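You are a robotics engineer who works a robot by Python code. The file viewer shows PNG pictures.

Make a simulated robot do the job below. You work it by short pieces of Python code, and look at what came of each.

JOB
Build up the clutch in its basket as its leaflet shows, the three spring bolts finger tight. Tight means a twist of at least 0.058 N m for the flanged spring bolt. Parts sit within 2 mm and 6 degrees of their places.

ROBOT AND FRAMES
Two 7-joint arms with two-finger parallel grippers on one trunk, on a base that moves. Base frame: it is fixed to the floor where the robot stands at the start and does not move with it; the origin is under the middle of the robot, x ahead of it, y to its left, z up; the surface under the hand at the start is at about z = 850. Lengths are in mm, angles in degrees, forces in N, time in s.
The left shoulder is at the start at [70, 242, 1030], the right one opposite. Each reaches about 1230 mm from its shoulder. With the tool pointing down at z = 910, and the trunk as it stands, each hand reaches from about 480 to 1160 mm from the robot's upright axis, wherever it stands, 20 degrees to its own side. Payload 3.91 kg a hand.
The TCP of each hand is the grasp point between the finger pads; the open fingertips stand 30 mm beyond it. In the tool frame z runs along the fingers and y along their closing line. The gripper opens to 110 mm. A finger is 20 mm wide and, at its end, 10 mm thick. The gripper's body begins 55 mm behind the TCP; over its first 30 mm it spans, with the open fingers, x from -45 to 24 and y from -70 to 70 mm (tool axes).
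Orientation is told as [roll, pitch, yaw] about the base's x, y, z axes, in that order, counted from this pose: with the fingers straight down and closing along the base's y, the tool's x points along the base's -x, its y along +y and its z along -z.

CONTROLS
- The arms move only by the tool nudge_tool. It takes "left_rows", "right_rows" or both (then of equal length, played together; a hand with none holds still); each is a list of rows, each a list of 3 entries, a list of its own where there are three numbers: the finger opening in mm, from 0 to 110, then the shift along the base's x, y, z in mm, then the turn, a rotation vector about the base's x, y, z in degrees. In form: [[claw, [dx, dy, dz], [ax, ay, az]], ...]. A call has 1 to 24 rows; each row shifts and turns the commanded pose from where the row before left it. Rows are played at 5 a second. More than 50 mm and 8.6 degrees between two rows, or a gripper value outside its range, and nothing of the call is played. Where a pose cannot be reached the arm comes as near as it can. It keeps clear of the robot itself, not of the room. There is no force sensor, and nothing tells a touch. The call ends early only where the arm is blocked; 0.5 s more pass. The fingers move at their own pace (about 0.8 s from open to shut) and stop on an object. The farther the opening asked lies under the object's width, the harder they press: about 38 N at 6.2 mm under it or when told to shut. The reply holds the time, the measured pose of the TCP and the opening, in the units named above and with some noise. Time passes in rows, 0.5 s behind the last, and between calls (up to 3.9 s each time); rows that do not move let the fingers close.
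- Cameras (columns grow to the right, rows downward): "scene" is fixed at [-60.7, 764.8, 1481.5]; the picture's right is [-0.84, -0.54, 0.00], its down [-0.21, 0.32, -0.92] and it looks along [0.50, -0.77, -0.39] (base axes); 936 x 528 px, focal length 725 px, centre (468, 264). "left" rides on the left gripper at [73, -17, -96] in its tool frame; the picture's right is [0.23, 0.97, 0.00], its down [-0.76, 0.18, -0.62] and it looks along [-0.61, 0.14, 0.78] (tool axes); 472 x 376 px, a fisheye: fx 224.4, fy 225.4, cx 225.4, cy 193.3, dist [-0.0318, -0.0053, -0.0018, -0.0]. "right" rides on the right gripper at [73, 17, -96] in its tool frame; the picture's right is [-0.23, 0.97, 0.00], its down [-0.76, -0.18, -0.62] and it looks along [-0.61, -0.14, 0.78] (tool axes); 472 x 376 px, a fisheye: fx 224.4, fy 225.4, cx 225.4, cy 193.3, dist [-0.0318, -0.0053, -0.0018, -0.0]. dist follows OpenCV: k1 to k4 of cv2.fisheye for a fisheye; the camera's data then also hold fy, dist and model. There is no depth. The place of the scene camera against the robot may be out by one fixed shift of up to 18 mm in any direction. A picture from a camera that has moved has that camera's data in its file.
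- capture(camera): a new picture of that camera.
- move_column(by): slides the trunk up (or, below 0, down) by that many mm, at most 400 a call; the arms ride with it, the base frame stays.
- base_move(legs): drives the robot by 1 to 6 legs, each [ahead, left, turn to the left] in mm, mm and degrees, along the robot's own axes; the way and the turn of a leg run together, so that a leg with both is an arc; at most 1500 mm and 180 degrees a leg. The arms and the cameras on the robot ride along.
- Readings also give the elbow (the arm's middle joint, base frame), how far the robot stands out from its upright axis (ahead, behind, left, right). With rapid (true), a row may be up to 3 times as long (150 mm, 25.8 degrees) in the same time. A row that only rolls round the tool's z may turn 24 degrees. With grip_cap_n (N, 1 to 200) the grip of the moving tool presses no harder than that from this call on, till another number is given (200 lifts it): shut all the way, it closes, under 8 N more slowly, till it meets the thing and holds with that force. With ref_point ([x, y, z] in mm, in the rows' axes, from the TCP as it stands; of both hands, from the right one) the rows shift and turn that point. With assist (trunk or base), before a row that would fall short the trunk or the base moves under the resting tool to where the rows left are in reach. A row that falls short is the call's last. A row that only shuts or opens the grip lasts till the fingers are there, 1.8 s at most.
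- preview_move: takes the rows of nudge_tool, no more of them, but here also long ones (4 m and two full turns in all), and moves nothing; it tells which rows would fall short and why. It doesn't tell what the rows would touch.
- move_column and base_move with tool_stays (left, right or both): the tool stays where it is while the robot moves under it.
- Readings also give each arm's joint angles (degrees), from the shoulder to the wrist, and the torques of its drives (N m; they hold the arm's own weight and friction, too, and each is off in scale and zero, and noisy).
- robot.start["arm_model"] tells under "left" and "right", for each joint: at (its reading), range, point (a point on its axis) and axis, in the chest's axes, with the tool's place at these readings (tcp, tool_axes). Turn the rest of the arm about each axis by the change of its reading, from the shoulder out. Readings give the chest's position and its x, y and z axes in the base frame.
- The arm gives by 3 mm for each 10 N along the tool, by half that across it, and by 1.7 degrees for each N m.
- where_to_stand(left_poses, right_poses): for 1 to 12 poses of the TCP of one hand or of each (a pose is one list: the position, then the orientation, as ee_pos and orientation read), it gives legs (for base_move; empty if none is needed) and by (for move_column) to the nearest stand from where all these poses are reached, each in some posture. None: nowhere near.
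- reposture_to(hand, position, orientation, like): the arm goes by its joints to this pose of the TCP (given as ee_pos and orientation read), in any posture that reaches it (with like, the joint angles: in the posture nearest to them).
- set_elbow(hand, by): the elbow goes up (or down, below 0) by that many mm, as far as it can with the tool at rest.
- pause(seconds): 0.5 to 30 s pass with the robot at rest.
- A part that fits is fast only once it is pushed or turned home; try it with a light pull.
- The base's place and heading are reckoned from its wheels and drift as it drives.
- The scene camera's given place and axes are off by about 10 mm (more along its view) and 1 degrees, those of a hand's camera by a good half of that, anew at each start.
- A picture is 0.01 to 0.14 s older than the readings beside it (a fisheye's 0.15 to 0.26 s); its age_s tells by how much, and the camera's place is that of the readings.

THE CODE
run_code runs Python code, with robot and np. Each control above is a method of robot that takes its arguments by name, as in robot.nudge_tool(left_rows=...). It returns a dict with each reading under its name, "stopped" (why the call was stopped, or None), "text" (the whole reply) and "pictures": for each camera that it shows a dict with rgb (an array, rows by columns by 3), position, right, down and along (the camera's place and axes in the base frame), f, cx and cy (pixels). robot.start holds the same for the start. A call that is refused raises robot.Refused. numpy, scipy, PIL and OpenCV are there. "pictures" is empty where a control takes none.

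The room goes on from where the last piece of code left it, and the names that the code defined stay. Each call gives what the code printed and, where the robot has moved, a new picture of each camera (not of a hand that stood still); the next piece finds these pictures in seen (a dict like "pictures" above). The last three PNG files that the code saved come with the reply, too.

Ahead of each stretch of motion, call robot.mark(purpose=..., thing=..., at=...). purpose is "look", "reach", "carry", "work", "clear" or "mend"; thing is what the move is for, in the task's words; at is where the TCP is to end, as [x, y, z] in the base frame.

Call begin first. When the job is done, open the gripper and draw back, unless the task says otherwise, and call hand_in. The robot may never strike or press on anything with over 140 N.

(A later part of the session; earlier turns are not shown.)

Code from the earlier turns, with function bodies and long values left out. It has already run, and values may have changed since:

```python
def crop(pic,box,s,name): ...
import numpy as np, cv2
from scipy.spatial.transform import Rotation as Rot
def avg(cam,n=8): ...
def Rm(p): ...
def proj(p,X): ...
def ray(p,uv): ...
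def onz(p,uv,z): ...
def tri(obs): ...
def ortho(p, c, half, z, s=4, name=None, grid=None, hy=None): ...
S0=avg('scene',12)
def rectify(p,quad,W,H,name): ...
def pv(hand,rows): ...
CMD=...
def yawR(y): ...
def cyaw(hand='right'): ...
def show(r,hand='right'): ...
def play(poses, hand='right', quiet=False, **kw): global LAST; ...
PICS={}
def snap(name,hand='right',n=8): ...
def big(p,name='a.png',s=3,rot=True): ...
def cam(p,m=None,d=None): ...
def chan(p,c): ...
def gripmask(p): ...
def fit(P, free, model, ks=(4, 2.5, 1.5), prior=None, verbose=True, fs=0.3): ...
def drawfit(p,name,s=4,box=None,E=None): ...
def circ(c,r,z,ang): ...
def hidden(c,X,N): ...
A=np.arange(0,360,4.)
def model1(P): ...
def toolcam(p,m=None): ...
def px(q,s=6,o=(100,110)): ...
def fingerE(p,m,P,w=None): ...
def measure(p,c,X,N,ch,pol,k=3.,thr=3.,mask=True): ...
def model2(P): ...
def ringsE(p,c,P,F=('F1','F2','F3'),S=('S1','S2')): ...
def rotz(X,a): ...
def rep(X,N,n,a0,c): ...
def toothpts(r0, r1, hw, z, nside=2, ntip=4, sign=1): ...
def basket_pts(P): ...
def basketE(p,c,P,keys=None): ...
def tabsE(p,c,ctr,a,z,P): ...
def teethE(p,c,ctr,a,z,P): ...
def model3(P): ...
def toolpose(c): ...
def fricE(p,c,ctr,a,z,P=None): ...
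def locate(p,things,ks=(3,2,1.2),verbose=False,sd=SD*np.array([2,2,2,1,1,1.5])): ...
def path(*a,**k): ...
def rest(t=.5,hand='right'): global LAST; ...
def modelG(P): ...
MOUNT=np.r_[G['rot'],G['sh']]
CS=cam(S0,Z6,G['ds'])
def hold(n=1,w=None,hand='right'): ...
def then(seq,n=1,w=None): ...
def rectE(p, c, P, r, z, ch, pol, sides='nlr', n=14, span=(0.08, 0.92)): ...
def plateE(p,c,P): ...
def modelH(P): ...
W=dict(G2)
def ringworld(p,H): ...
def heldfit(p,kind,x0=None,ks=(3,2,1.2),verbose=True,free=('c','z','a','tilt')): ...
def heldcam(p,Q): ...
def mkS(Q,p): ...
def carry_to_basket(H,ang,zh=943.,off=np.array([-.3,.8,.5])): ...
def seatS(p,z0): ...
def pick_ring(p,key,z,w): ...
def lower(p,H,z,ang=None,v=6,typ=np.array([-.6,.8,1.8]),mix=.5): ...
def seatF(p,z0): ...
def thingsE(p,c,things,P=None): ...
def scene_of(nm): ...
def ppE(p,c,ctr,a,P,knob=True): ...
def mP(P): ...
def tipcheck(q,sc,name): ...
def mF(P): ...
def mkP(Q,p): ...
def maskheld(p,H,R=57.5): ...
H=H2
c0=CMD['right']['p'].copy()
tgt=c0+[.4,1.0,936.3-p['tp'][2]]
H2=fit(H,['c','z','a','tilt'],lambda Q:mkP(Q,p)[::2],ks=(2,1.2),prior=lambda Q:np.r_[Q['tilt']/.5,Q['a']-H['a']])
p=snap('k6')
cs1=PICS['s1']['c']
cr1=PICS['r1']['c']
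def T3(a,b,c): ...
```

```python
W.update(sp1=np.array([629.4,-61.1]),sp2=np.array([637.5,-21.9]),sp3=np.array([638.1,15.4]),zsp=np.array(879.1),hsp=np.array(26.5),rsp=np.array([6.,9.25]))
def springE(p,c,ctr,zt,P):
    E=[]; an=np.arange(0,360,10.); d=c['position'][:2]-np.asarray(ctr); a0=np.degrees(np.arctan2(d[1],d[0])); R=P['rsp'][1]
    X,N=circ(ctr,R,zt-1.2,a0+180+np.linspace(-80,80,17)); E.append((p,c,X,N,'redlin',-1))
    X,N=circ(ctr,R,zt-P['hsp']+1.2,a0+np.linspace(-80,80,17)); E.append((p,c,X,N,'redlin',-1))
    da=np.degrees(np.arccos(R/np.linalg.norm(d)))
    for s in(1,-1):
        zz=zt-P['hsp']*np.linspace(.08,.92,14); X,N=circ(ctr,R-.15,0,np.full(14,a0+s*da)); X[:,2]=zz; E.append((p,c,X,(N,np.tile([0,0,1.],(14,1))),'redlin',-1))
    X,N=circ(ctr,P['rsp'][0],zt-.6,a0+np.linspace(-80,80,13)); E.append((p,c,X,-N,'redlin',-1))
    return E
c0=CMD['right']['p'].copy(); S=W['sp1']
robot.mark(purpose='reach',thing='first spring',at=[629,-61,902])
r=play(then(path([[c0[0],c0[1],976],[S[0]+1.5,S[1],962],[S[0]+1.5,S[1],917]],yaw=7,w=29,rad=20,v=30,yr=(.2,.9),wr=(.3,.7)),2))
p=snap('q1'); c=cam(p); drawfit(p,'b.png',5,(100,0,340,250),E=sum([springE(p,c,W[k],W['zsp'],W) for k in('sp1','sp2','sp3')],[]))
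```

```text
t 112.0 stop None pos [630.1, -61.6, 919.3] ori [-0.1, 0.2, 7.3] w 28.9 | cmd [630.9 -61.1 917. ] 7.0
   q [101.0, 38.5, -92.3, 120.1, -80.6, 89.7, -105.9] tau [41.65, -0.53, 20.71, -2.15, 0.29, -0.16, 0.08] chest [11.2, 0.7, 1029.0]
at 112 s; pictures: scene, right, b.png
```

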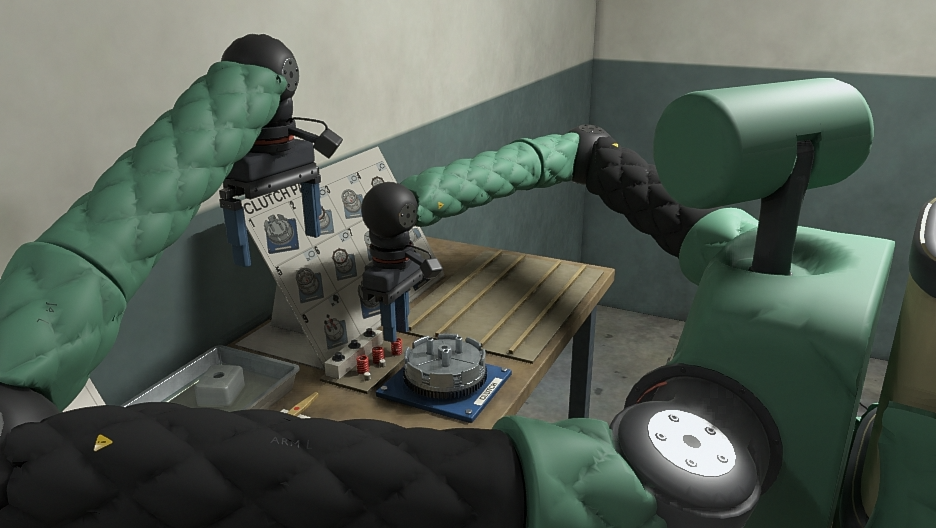

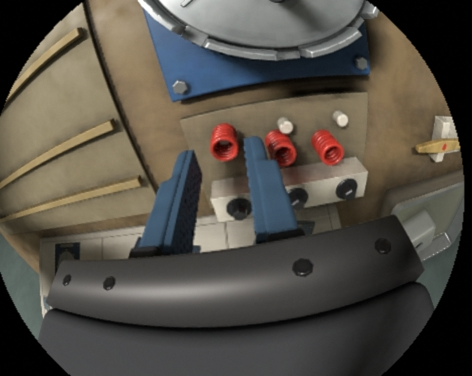

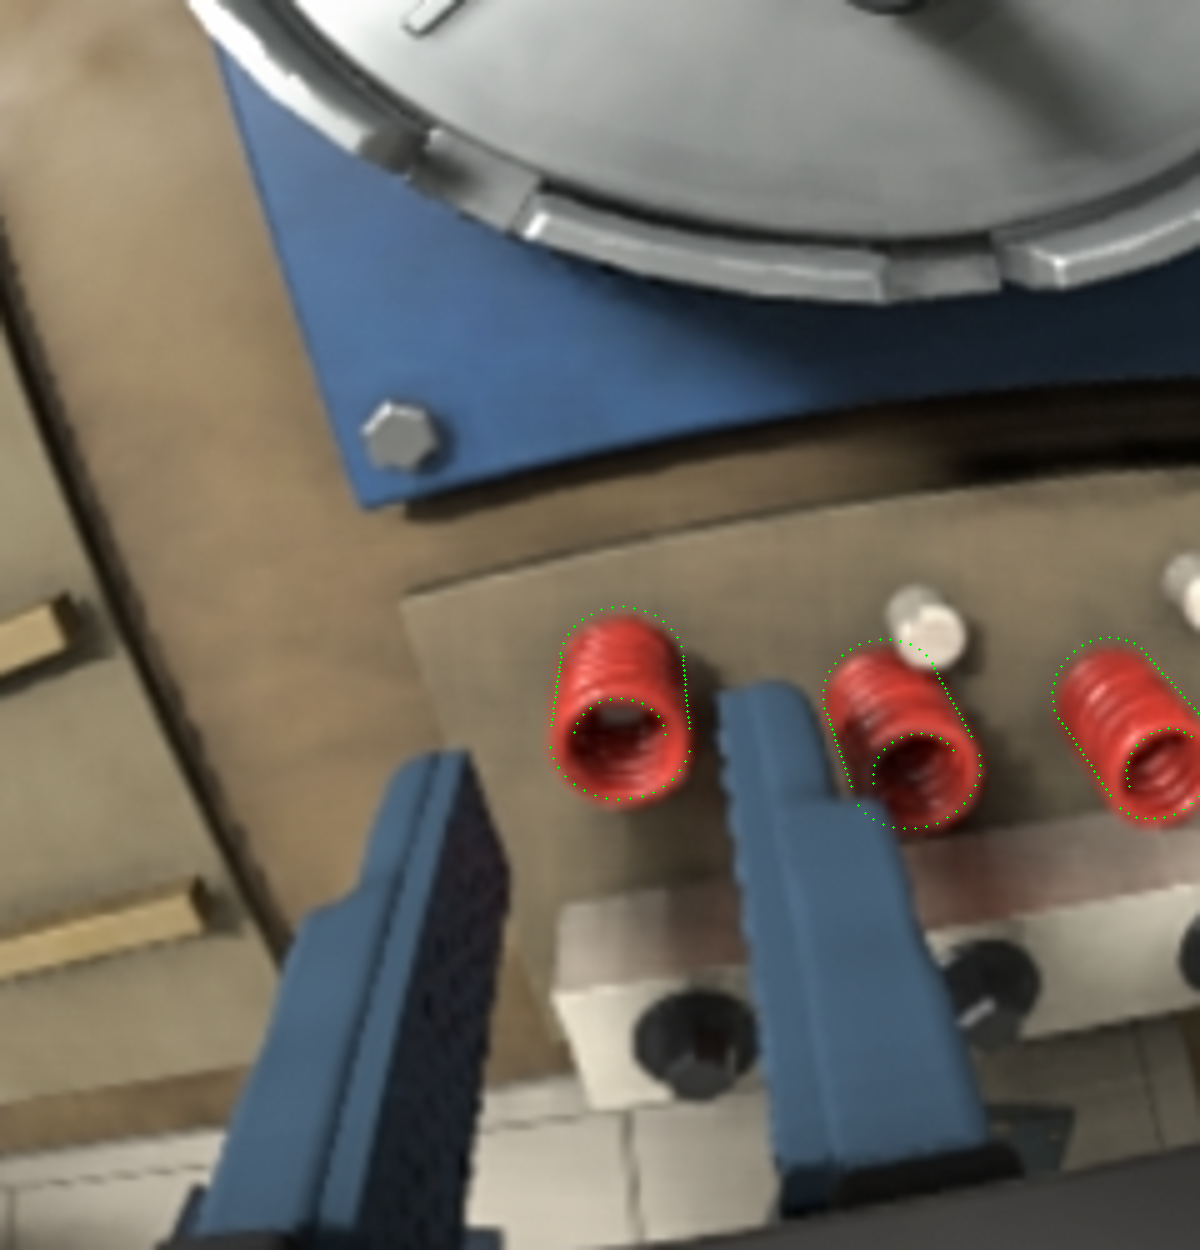

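```python
W.update(b1=np.array([682.3,-54.6]),b2=np.array([677.,-9.7]),b3=np.array([671.4,35.1]),ab1=np.array(7.),ab2=np.array(7.),ab3=np.array(7.),zhd=np.array(887.3),hhd=np.array(7.5),rfl=np.array(10.2),tfl=np.array(1.8),af=np.array(5.))
def hullE(p,c,X,ch,pol,step=1.5):
    # silhouette of the convex hull of X
    uv=proj(c,X); idx=cv2.convexHull(uv.astype(np.float32),returnPoints=False)[:,0]; return idx
def flangeE(p,c,ctr,zt,P):
    # zt: top of head
    d=c['position'][:2]-np.asarray(ctr); a0=np.degrees(np.arctan2(d[1],d[0])); zf=zt-P['hhd']
    X,N=circ(ctr,P['rfl'],zf-P['tfl'],a0+np.linspace(-85,85,18)); E=[(p,c,X,N,'gray',1)]
    X,N=circ(ctr,P['rfl'],zf,a0+180+np.r_[np.linspace(-85,-45,5),np.linspace(45,85,5)]); E.append((p,c,X,N,'gray',1))
    return E
_thingsE3=thingsE
def thingsE(p,c,things,P=None):
    P=P or W; E=_thingsE3(p,c,[k for k in things if k[:2]!='sp' and k[0]!='b'],P)
    for k in things:
        if k[:2]=='sp': E+=springE(p,c,P[k],P['zsp'],P)
        if k[0]=='b': E+=flangeE(p,c,P[k],P['zhd'],P)
    return E
def mS(P):
    return thingsE(p,cam(p,MOUNT,P['dp']),['sp1','sp2','sp3','b1','b2','b3','Bw'],P)+thingsE(PICS['s1'],PICS['s1']['c'],['sp1','sp2','b1','b2','b3'],P)+thingsE(S0,CS,['sp1','sp2','sp3','b1','b2','b3'],P)
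Q=fit(dict(W,dp=np.zeros(6)),['dp'],mS,ks=(3,2),prior=lambda Q:Q['dp']/np.array([2,2,2,.15,.15,.15]),verbose=False)
ks_=['sp1','sp2','sp3','zsp','hsp','rsp','b1','b2','b3','zhd','rfl','tfl']
Q=fit(Q,['dp']+ks_,mS,ks=(2,1.5),prior=lambda Q:Q['dp']/np.array([2,2,2,.15,.15,.15]))
drawfit(p,'a.png',7,(190,100,380,240)); drawfit(S0,'b.png',14,(320,322,410,395)); drawfit(PICS['s1'],'c.png',11,(360,110,472,225))
for k in ks_: W[k]=Q[k]
p['c']=cam(p,MOUNT,Q['dp']); p['tp'],p['te'],_=toolpose(p['c']); print(p['tp'],p['te'],p['tp']-p['cmd'])
```

```text
n 809 mad px 0.224
   dp [-0.7  -0.07  0.84  0.14 -0.09  0.11] +- [0.09 0.14 0.16 0.06 0.05 0.02]
   sp1 [629.61 -60.96] +- [0.03 0.04]
   sp2 [637.48 -21.46] +- [0.04 0.05]
   sp3 [638.53  15.81] +- [0.05 0.06]
   zsp 881.01 +- [0.05]
   hsp 25.77 +- [0.08]
   rsp [6.71 9.1 ] +- [0.04 0.02]
   b1 [682.75 -54.19] +- [0.07 0.07]
   b2 [677.33  -8.92] +- [0.07 0.07]
   b3 [671.71  35.95] +- [0.08 0.08]
   zhd 887.39 +- [0.1]
   rfl 10.13 +- [0.05]
   tfl 1.11 +- [0.13]
[628.93814515 -61.89074913 921.54224854] [0.01195036 0.14292794 7.46225268] [-1.96185485 -0.79074913  4.54224854]
at 112 s; pictures: a.png, b.png, c.png
```

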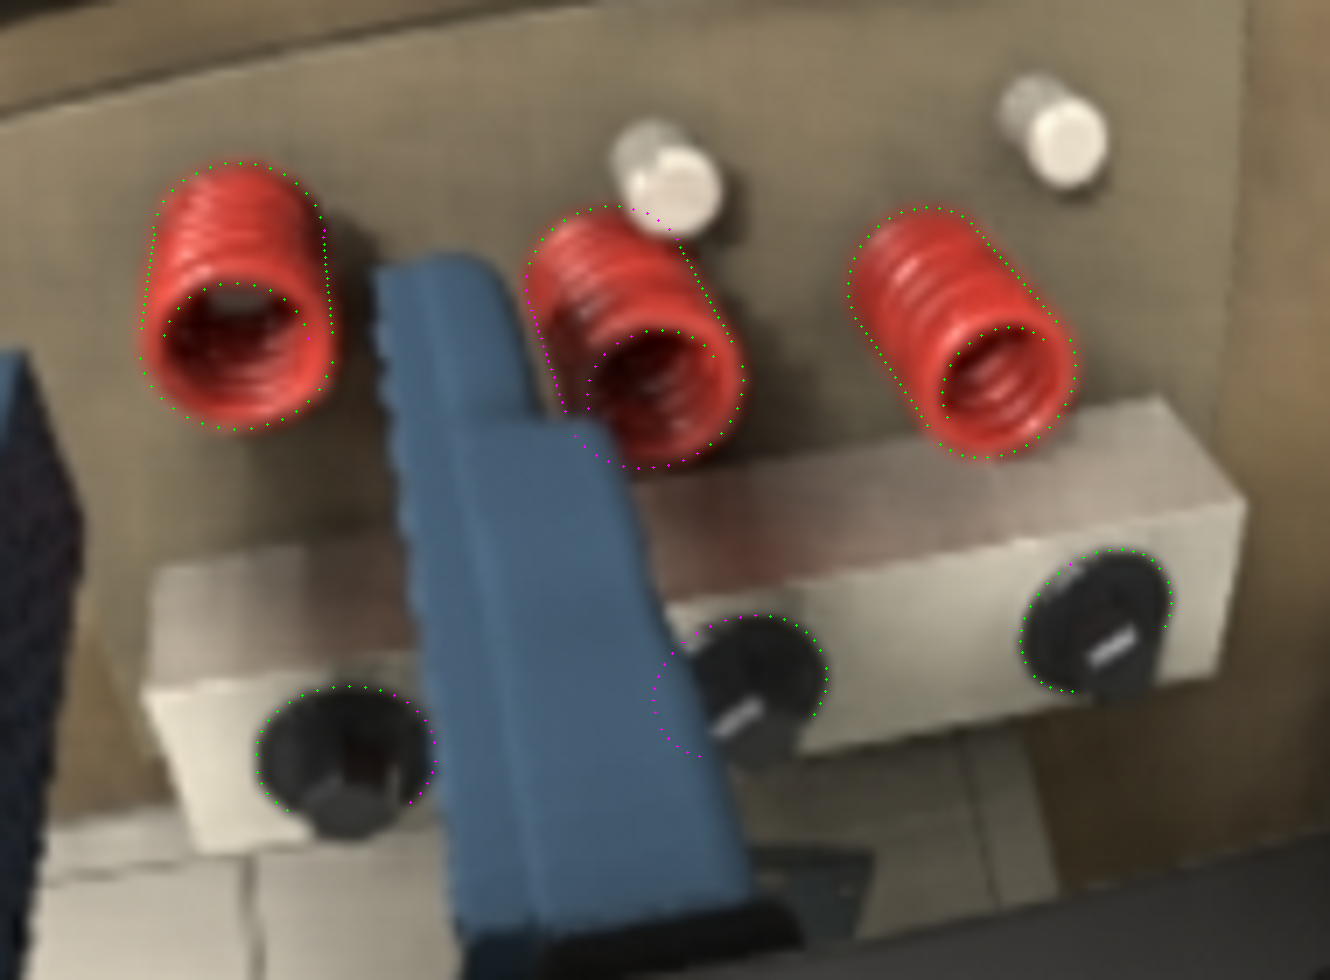

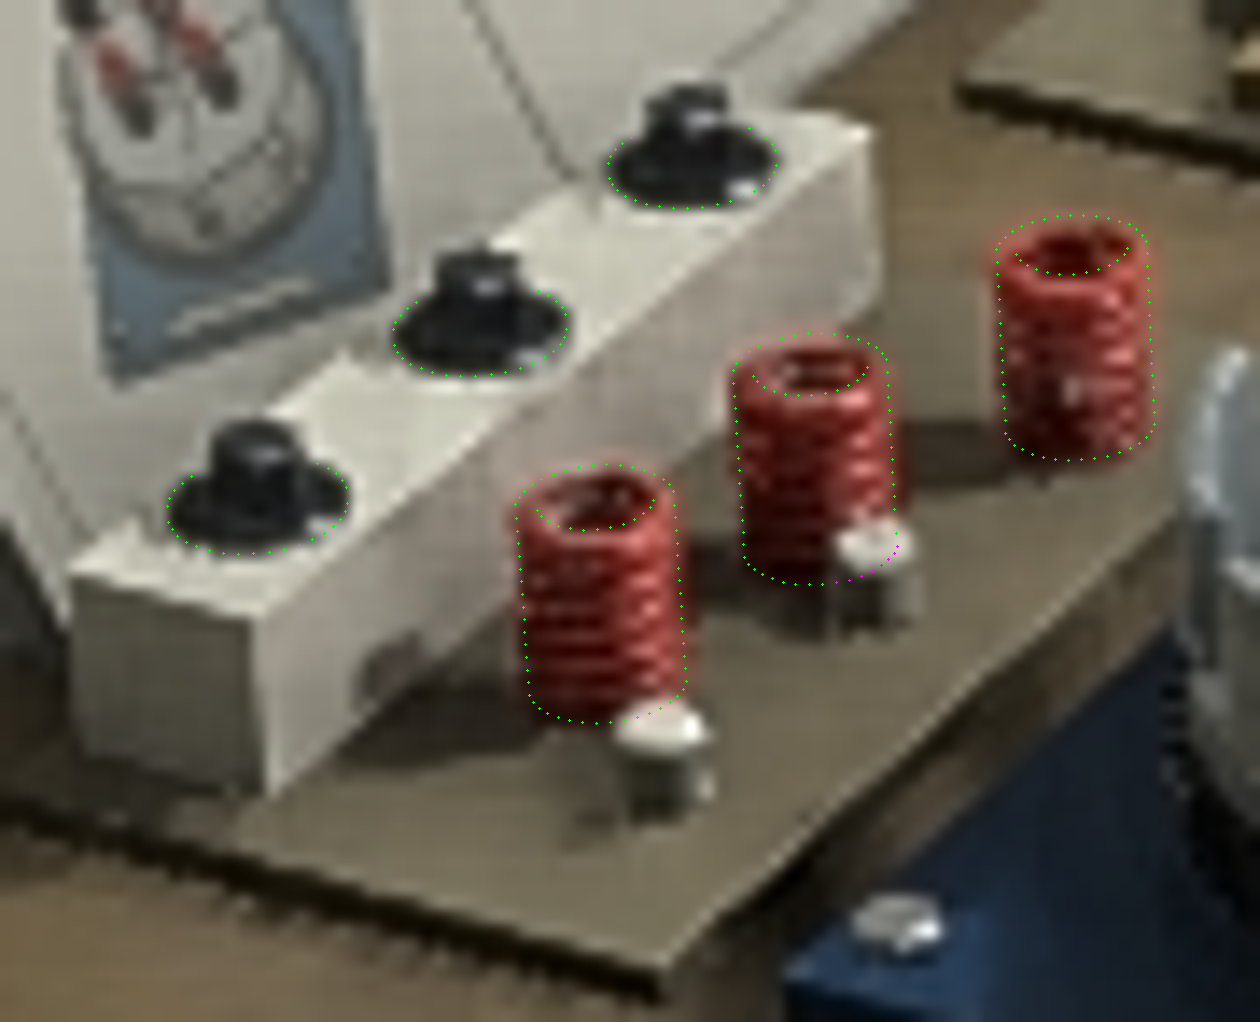

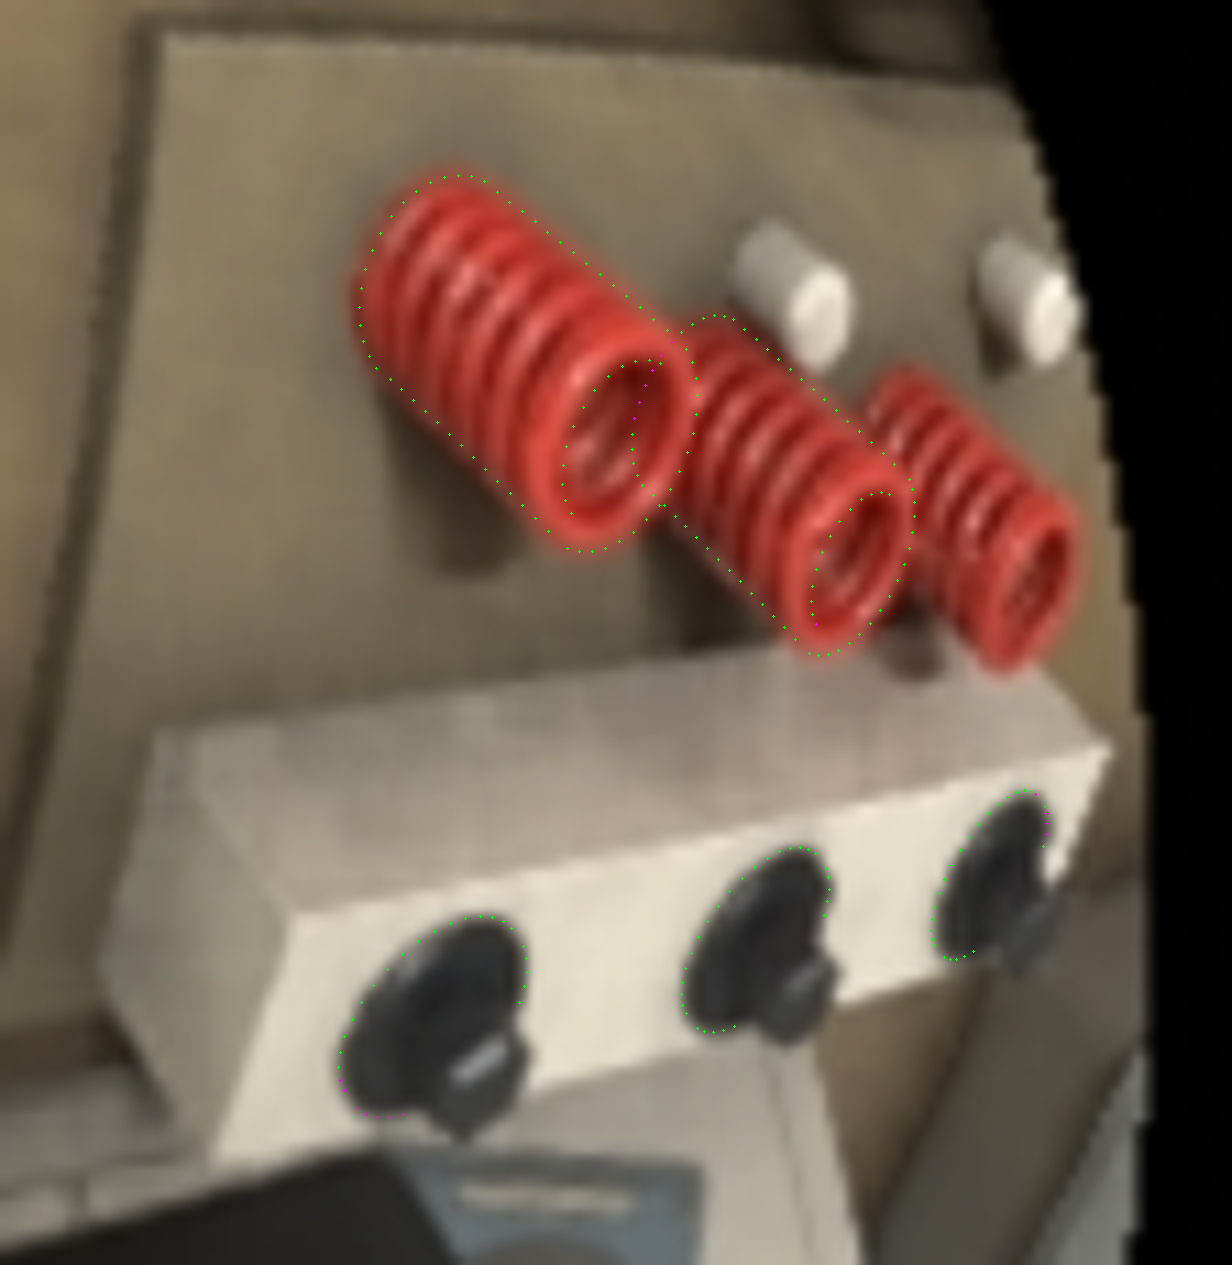

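```python
r=pick_ring(p,'sp1',903.,14.5)
p=snap('u1')
def heldspring(p,x0=None,verbose=True):
    x0=x0 or dict(c=[0,0],z=-22.,tilt=[0,0])
    def mk(Q):
        c=heldcam(p,Q); E=springE(p,c,(0,0),0.,W); return E
    gm=gripmask(p); p['gm']=cv2.erode(gm,np.ones((5,5),np.uint8))
    return fit(x0,['c','z','tilt'],mk,ks=(3,2,1.2),verbose=verbose,prior=lambda Q:np.r_[Q['tilt']/.7,(Q['z']-x0['z'])/.7,Q['c'][1]/.3])
H=heldspring(p); drawfit(p,'a.png',10,(170,100,280,200))
```

```text
t 114.2 stop None pos [630.8, -60.4, 900.4] ori [-0.1, 0.0, 6.9] w 17.9 | cmd [631.57 -60.17 898.46] 7.0
   q [99.9, 38.4, -93.5, 120.3, -82.5, 88.3, -105.3] tau [40.95, -1.34, 20.31, -1.02, 0.08, -0.15, 0.01] chest [10.2, 0.8, 1030.9]
n 42 mad px 0.148
   c [-0.72 -0.35] +- [0.16 0.07]
   z -20.56 +- [0.29]
   tilt [ 0.06 -0.57] +- [0.16 0.15]
at 114 s; pictures: scene, right, a.png
```

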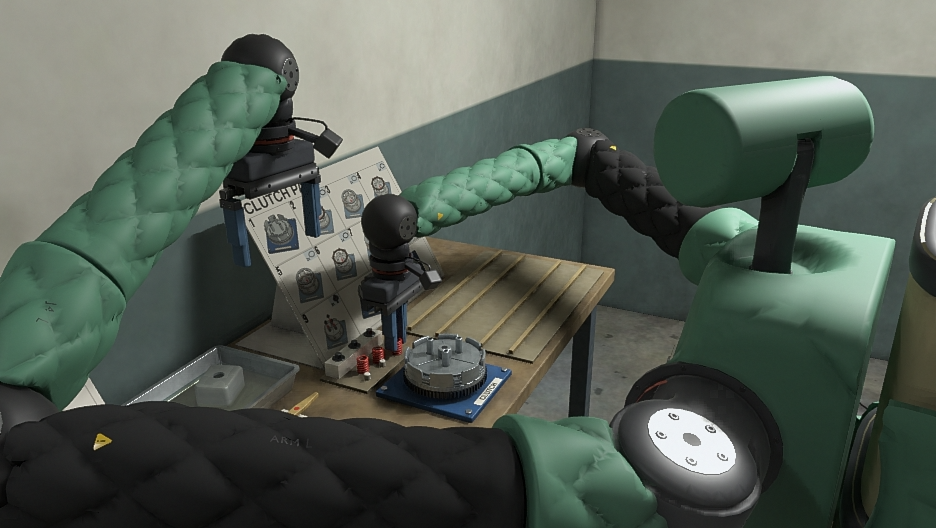

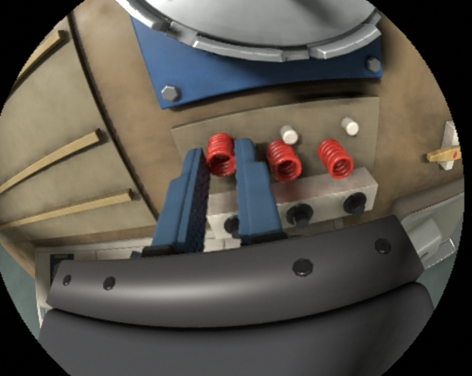

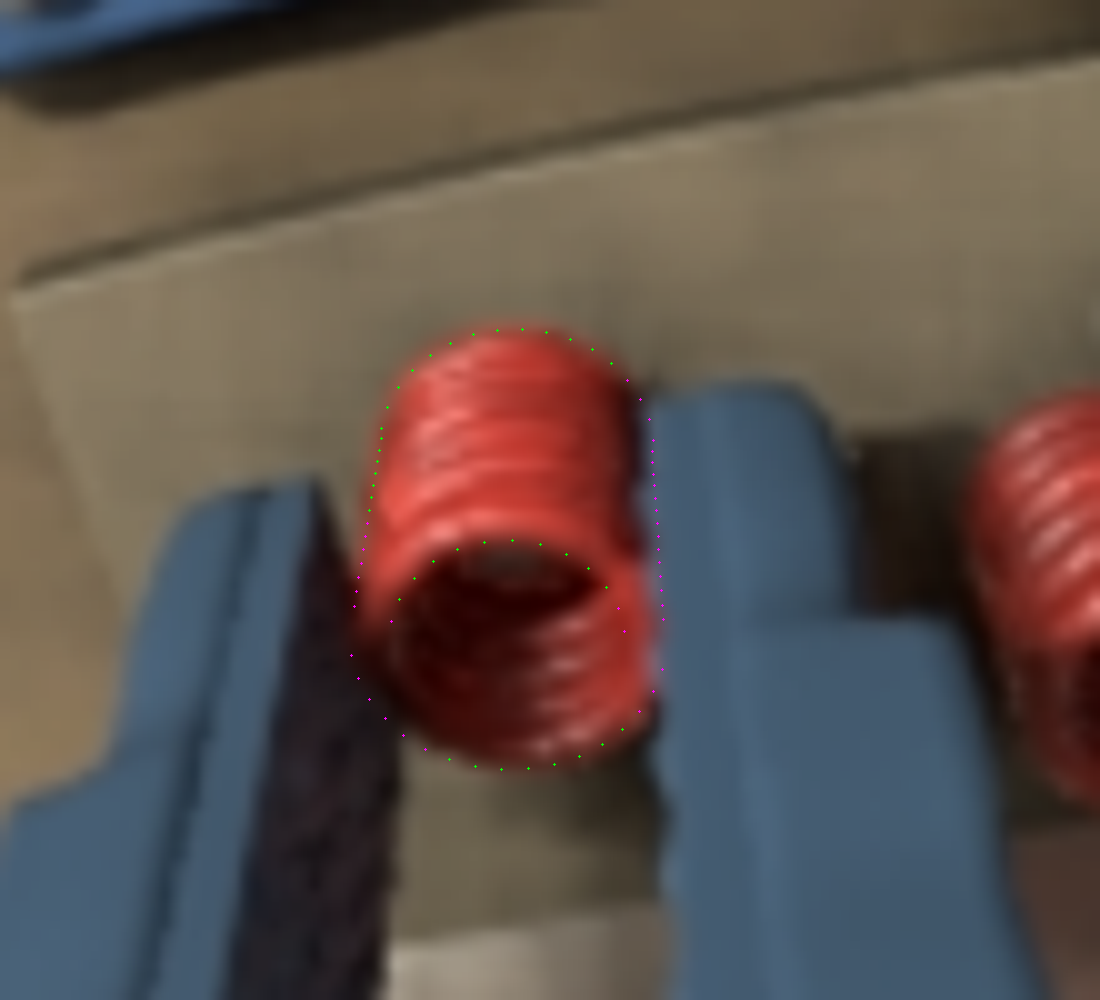

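```python
def heldspring2(p,z,x0=None):
    def mk(Q): return springE(p,heldcam(p,Q),(0,0),0.,W)
    x0=dict(x0 or dict(c=[0,0],tilt=[0,0])); x0['z']=z
    return fit(x0,['c','tilt'],mk,ks=(3,2,1.2),prior=lambda Q:np.r_[Q['tilt']/.4])
locate(p,['sp2','sp3','b2','b3','Bw'],verbose=True)
H=heldspring2(p,W['zsp']-p['tp'][2])
def post(k): return W['B']+rotz([W['rpost'],0,0],W['aP']+{'C':0,'B':120,'A':240}[k])[:2]
def tip(H,h):
    return np.r_[H['c'],H['z']]+Rot.from_rotvec([*H['tilt'],0],degrees=True).apply([0,0,-h])
def carry_to_post(k,H,h,yaw,gap=6.,off=np.array([-1.5,.5,3.]),clear=16):
    c0=CMD['right']['p'].copy(); t=rotz(tip(H,h),yaw); T=np.r_[post(k),W['zp']+gap]-t-off
    return play(then(path([[c0[0],c0[1],T[2]+clear-4],T+[0,0,clear],T],yaw=yaw,rad=16,v=28,yr=(.3,.85)),2))
robot.mark(purpose='carry',thing='first spring',at=[535,-27,947])
r=carry_to_post('C',H,25.7,7.)
p=snap('v1'); H2=heldspring2(p,H['z'],H); drawfit(p,'a.png',10,(170,100,280,200))
def ppworld(p,c,P): return ppE(p,c,P['PPc'],7.,dict(P,zP=P['zPc'],zK=P['zPc']+15.8))[::2]
W['PPc']=np.array([510.,-30.48]); W['zPc']=np.array(899.86)
_thingsE4=thingsE
def thingsE(p,c,things,P=None):
    P=P or W; return _thingsE4(p,c,[k for k in things if k!='PP'],P)+(ppworld(p,c,P) if 'PP' in things else [])
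def masktip(p,H,R,h):
    p.pop('gm',None); gm=gripmask(p).copy(); c=heldcam(p,H); X,_=circ((0,0),R+1,0,A); X2,_=circ((0,0),R+1,-h,A)
    cv2.fillConvexPoly(gm,cv2.convexHull(proj(c,np.r_[X,X2]).round().astype(np.int32)),1); p['gm']=gm
masktip(p,H,9.3,26); locate(p,['Pl','Bw','Bp','PP'],verbose=True); drawfit(p,'b.png',5,(100,0,340,250))
def tipworld(p,H,h,k):
    X=p['tp']+Rot.from_euler('xyz',p['te'],degrees=True).apply(tip(H,h)); print('tip',np.round(X,2),'err',np.round(X[:2]-post(k),2)); return X
tipworld(p,H,25.7,'C'); tipworld(p,H2,25.7,'C')
```

```text
n 223 mad px 0.245
   d [-0.4   0.14  1.53 -0.04 -0.06  0.2 ] +- [0.07 0.11 0.14 0.06 0.05 0.02]
d [-0.4   0.14  1.53 -0.04 -0.06  0.2 ] tool [630.13 -59.95 902.19] [-0.12 -0.1   7.14] true-cmd [-1.44  0.21  3.73] 0.14 true-read [-0.67  0.45  1.79]
n 40 mad px 0.135
   c [-0.37 -0.48] +- [0.03 0.04]
   tilt [ 0.1  -0.33] +- [0.13 0.11]
t 116.6 stop None pos [535.9, -27.2, 976.5] ori [-0.1, 0.0, 6.9] w 17.9 | cmd [536.65 -27.2  974.86] 7.0
   q [106.2, 35.8, -88.7, 128.1, -73.5, 90.3, -94.4] tau [39.66, -1.74, 19.24, -5.35, 0.31, -0.11, 0.03] chest [9.3, 0.2, 1028.5]
n 29 mad px 0.126
   c [-0.34 -0.39] +- [0.03 0.05]
   tilt [-0.07 -0.19] +- [0.12 0.1 ]
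n 324 mad px 0.304
   d [ 1.31  0.3   1.22 -0.05  0.26 -0.1 ] +- [0.18 0.17 0.08 0.05 0.06 0.05]
d [ 1.31  0.3   1.22 -0.05  0.26 -0.1 ] tool [536.74 -27.17 976.41] [-0.    0.19  6.87] true-cmd [0.08 0.03 1.56] -0.13 true-read [ 0.84  0.03 -0.09]
tip [536.41 -27.65 929.53] err [ 1.43 -0.49]
tip [536.37 -27.64 929.53] err [ 1.39 -0.48]
at 117 s; pictures: scene, right, a.png, b.png
```

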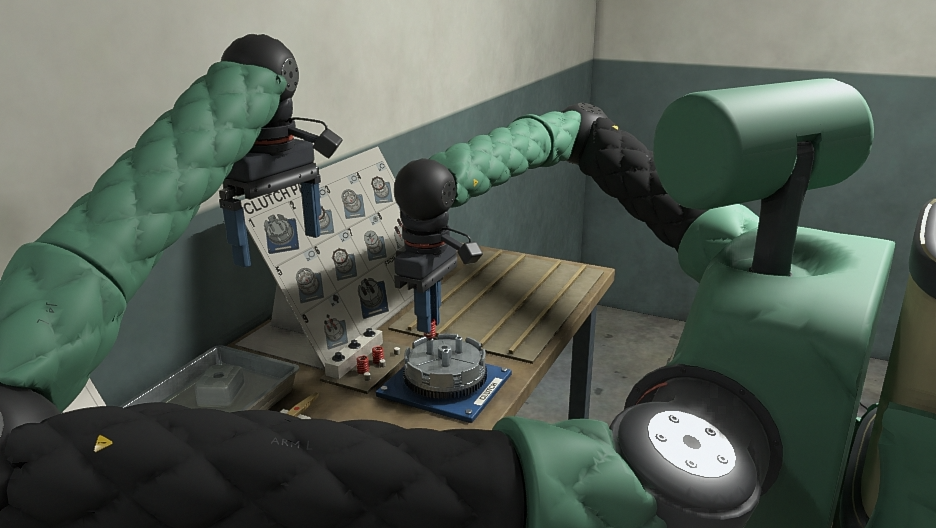

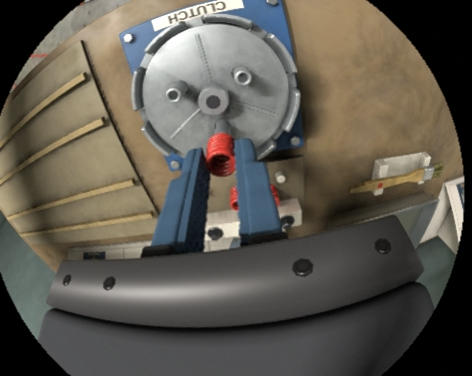

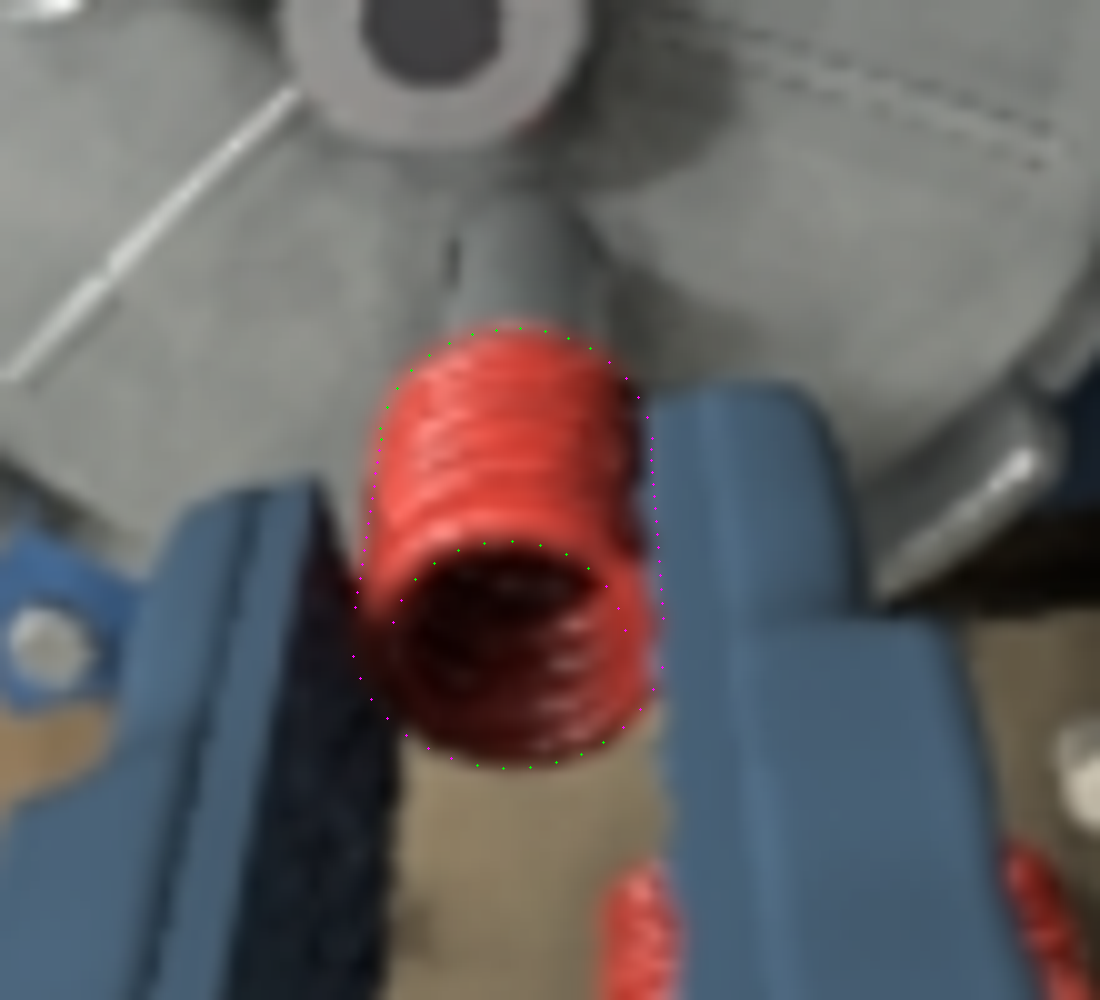

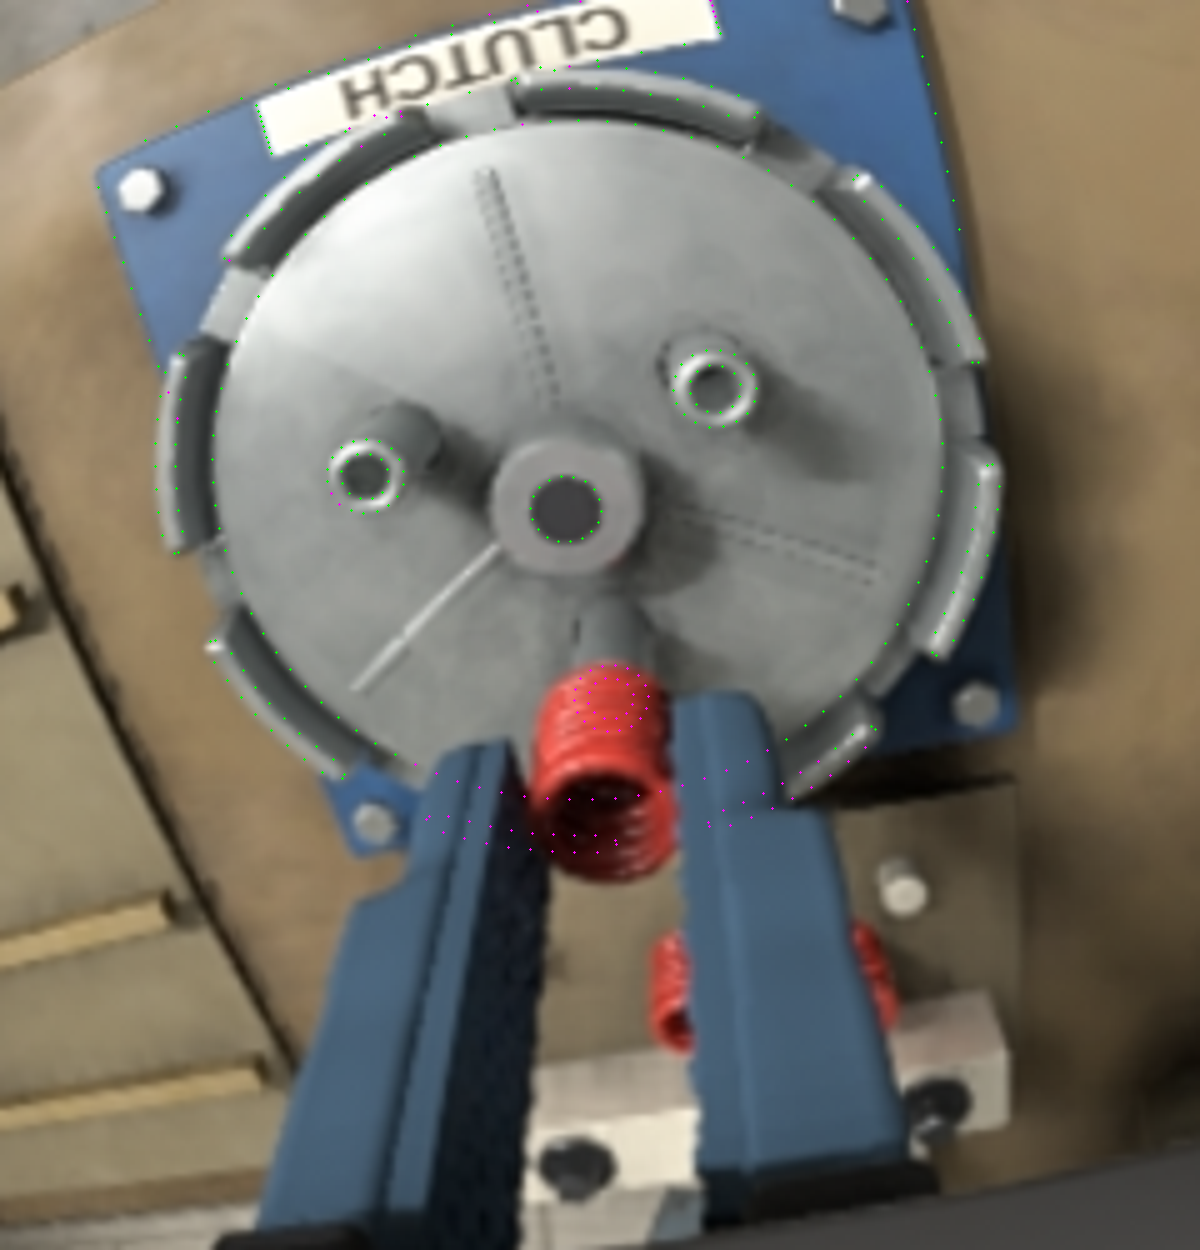

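```python
def down_post(p,H,h,k,ztip,v=5,typ=np.array([-.9,.4,2.5]),mix=.35,lat=2.,yaw=None,still=2):
    X=tipworld(p,H,h,k); c0=CMD['right']['p'].copy(); des=p['tp']+np.r_[post(k),ztip]-X
    tgt=des-(mix*typ+(1-mix)*(p['tp']-c0))
    first=[(np.r_[tgt[:2],c0[2]-lat],cyaw(),CMD['right']['w'])]
    CMD['right']['p']=first[0][0].copy(); seq=first+path([tgt],v=v,yaw=yaw); CMD['right']['p']=c0
    return play(then(seq,still))
r=down_post(p,H,25.7,'C',919.)
p=snap('w1'); H2=heldspring2(p,H['z'],H); masktip(p,H,9.3,26); locate(p,['Pl','Bw','Bp','PP']); tipworld(p,H2,25.7,'C'); crop(p,(150,60,300,200),8,'a.png')
```

```text
tip [536.41 -27.65 929.53] err [ 1.43 -0.49]
t 117.8 stop None pos [535.2, -26.8, 966.3] ori [-0.1, 0.0, 6.9] w 17.9 | cmd [535.57 -26.84 963.99] 7.0
   q [105.5, 35.7, -89.2, 128.5, -74.5, 89.9, -94.1] tau [39.59, -2.44, 20.29, -4.51, 0.26, -0.12, -0.03] chest [9.2, 0.3, 1028.5]
n 30 mad px 0.144
   c [-0.35 -0.36] +- [0.03 0.05]
   tilt [-0.08 -0.09] +- [0.14 0.11]
d [ 0.56 -0.11 -0.27  0.07  0.4   0.01] tool [535.74 -26.56 965.81] [0.07 0.35 6.92] true-cmd [0.17 0.28 1.82] -0.08 true-read [ 0.54  0.24 -0.49]
tip [535.18 -26.97 918.93] err [0.2  0.18]
at 118 s; pictures: scene, right, a.png
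```

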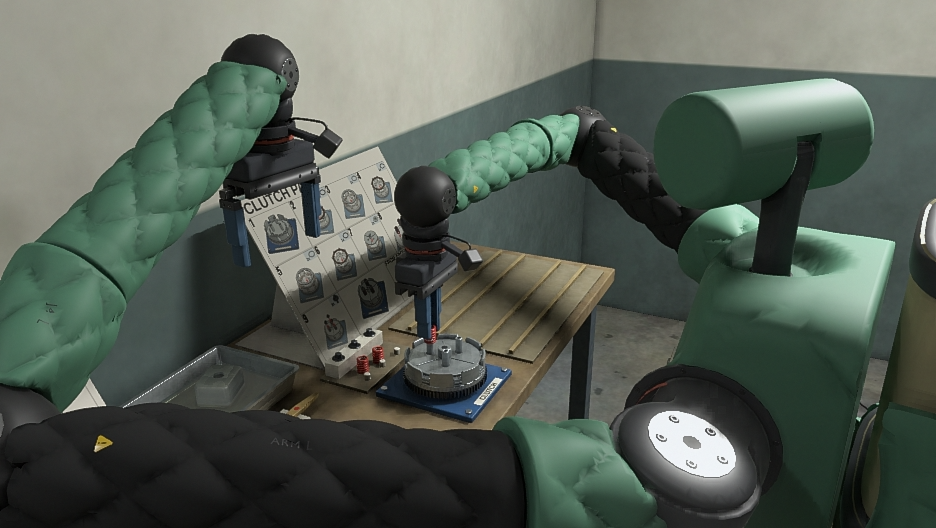

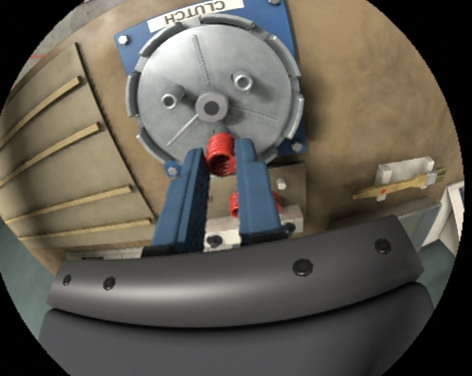

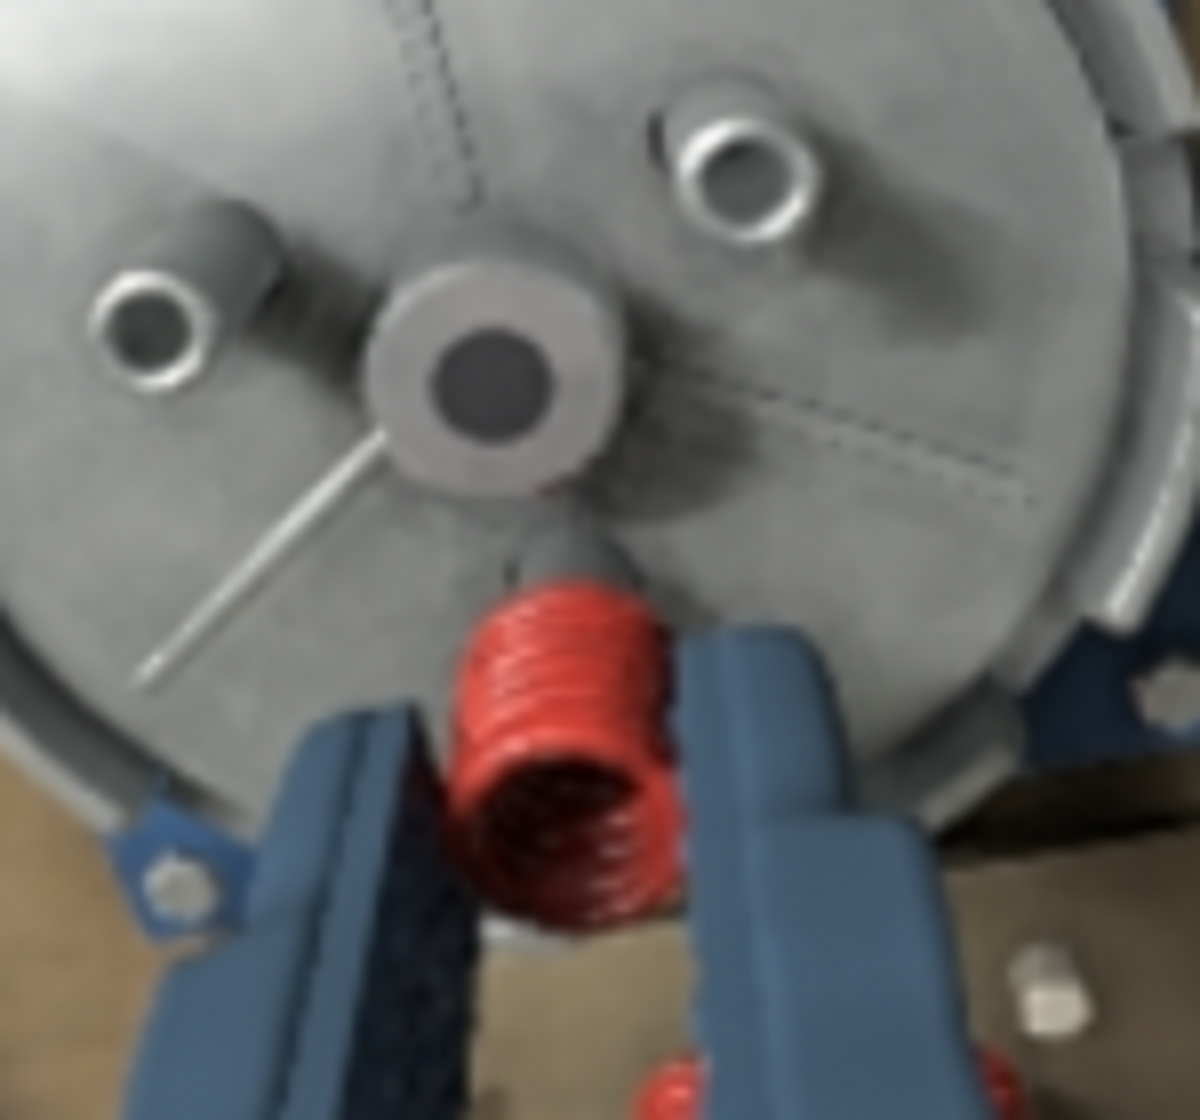

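```python
c0=CMD['right']['p'].copy()
r=play(then(path([c0+[-.2,-.1,900.3-918.93]],v=8),1),quiet=True)
robot.mark(purpose='clear',thing='first spring',at=[535,-27,970])
r=play(hold(2,w=28))
p=snap('x1'); locate(p,['Pl','Bw','Bp','PP'])
def seatsp(p,k):
    Q=fit(dict(c=post(k),z=925.6),['c','z'],lambda Q:springE(p,p['c'],Q['c'],Q['z'],W),ks=(2.5,1.5)); print('err',Q['c']-post(k)); return Q
Q=seatsp(p,'C'); drawfit(p,'a.png',8,(150,60,300,200))
```

```text
t 119.8 stop None pos [533.5, -26.9, 948.6] ori [-0.2, 0.1, 6.9] w 28.0 | cmd [535.37 -26.94 945.36] 7.0
   q [104.1, 35.7, -90.0, 129.1, -76.4, 89.2, -93.6] tau [40.34, -2.34, 19.4, -3.28, 0.15, -0.07, -0.04] chest [9.2, 0.3, 1028.5]
d [ 1.58 -1.22  0.02  0.    0.37 -0.08] tool [535.26 -26.27 946.65] [-0.03  0.41  6.88] true-cmd [-0.11  0.67  1.28] -0.12 true-read [ 1.76  0.63 -1.95]
n 60 mad px 0.282
   c [534.89 -26.71] +- [0.23 0.06]
   z 925.41 +- [0.39]
err [-0.09804138  0.44923778]
at 120 s; pictures: scene, right, a.png
```

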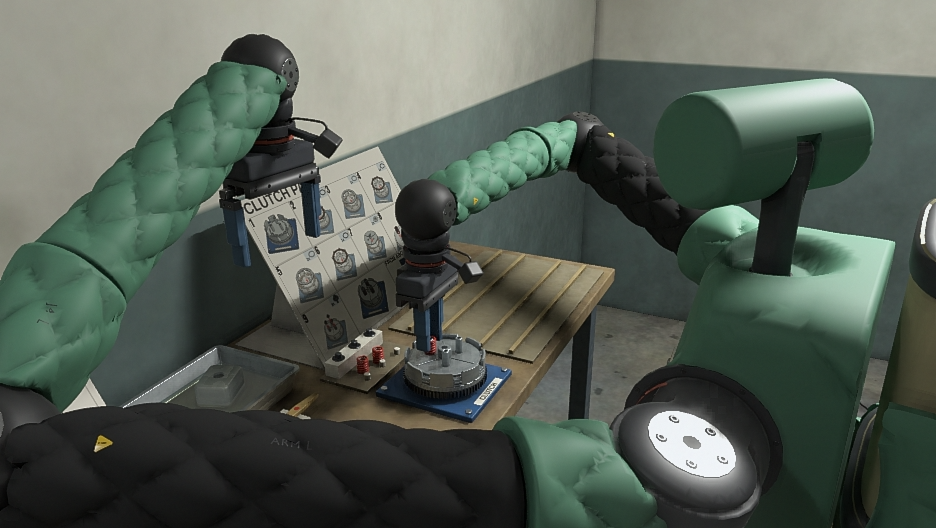

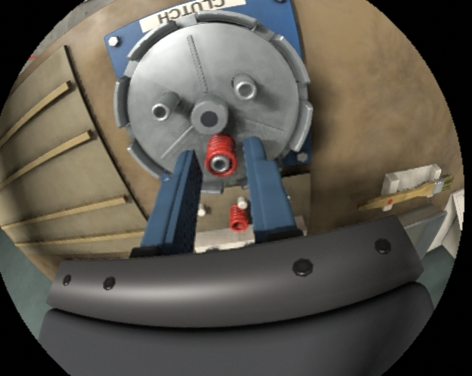

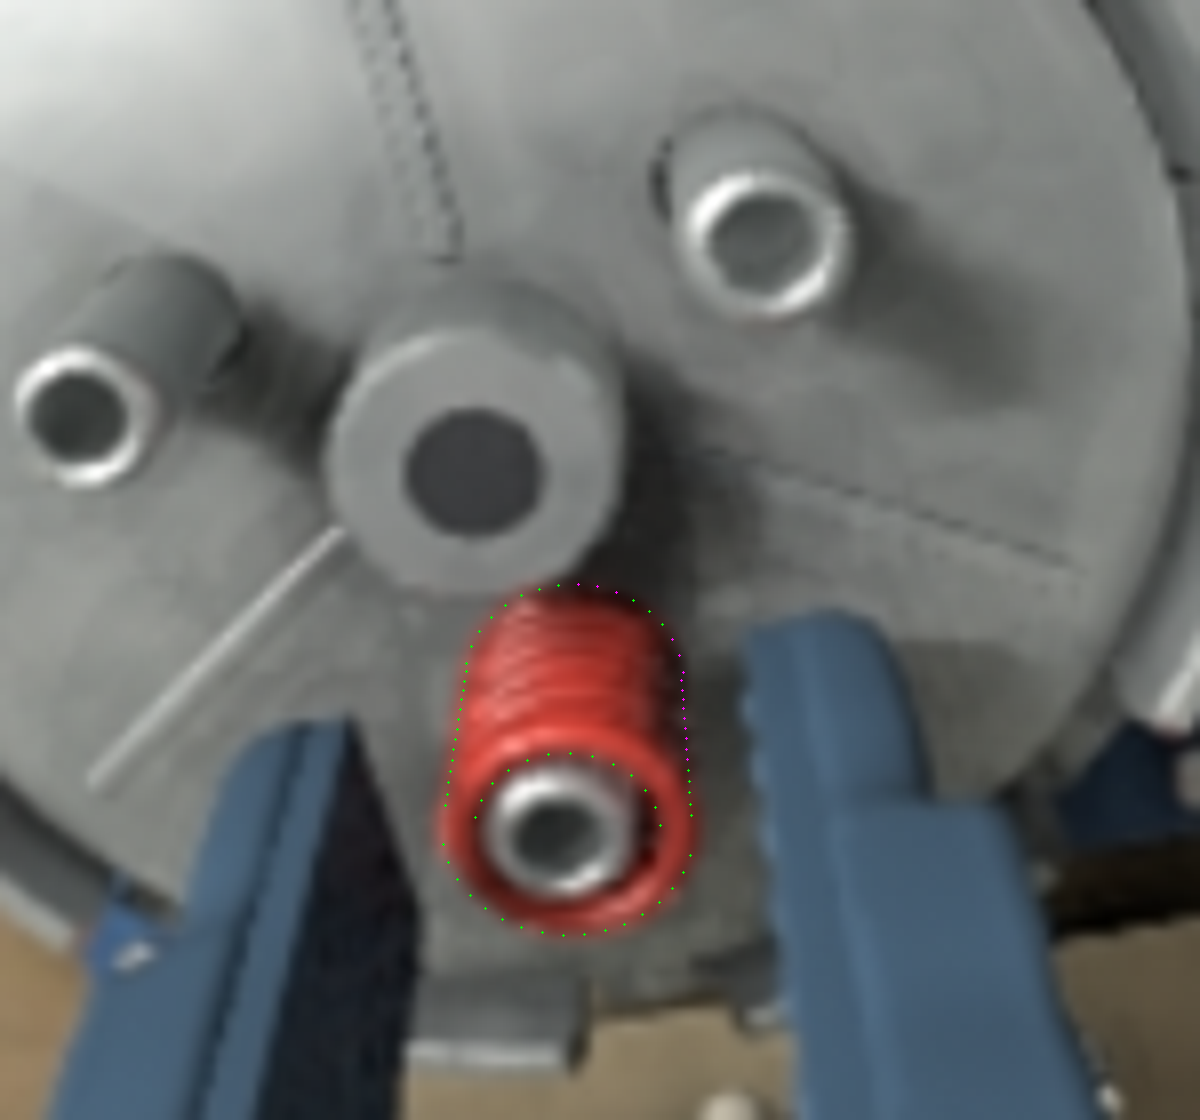

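```python
def to_spring(k,name):
    c0=CMD['right']['p'].copy(); S=W[k]
    robot.mark(purpose='reach',thing=name,at=[float(S[0]),float(S[1]),905])
    return play(then(path([[c0[0],c0[1],976],[S[0]+1.5,S[1]+.3,962],[S[0]+1.5,S[1]+.3,916.5]],yaw=7,w=28,rad=18,v=30,yr=(.2,.9),wr=(.3,.7)),2))
r=to_spring('sp2','second spring')
p=snap('q2'); locate(p,['sp2','sp3','b1','b2','b3','Bw'],verbose=True); drawfit(p,'a.png',5,(100,0,340,250))
```

```text
t 121.9 stop None pos [636.8, -21.6, 919.0] ori [-0.2, 0.1, 6.9] w 28.0 | cmd [638.98 -21.16 916.5 ] 7.0
   q [101.4, 33.8, -92.8, 117.3, -80.4, 88.9, -103.8] tau [43.47, -0.28, 21.65, -2.35, 0.17, -0.13, 0.02] chest [10.9, 1.1, 1027.6]
n 188 mad px 0.374
   d [-1.07 -0.32  0.55 -0.35 -0.07  0.  ] +- [0.2  0.32 0.18 0.14 0.1  0.05]
d [-1.07 -0.32  0.55 -0.35 -0.07  0.  ] tool [637.35 -20.32 920.31] [-0.4   0.05  6.99] true-cmd [-1.63  0.84  3.81] -0.01 true-read [0.55 1.28 1.31]
at 122 s; pictures: scene, right, a.png
```

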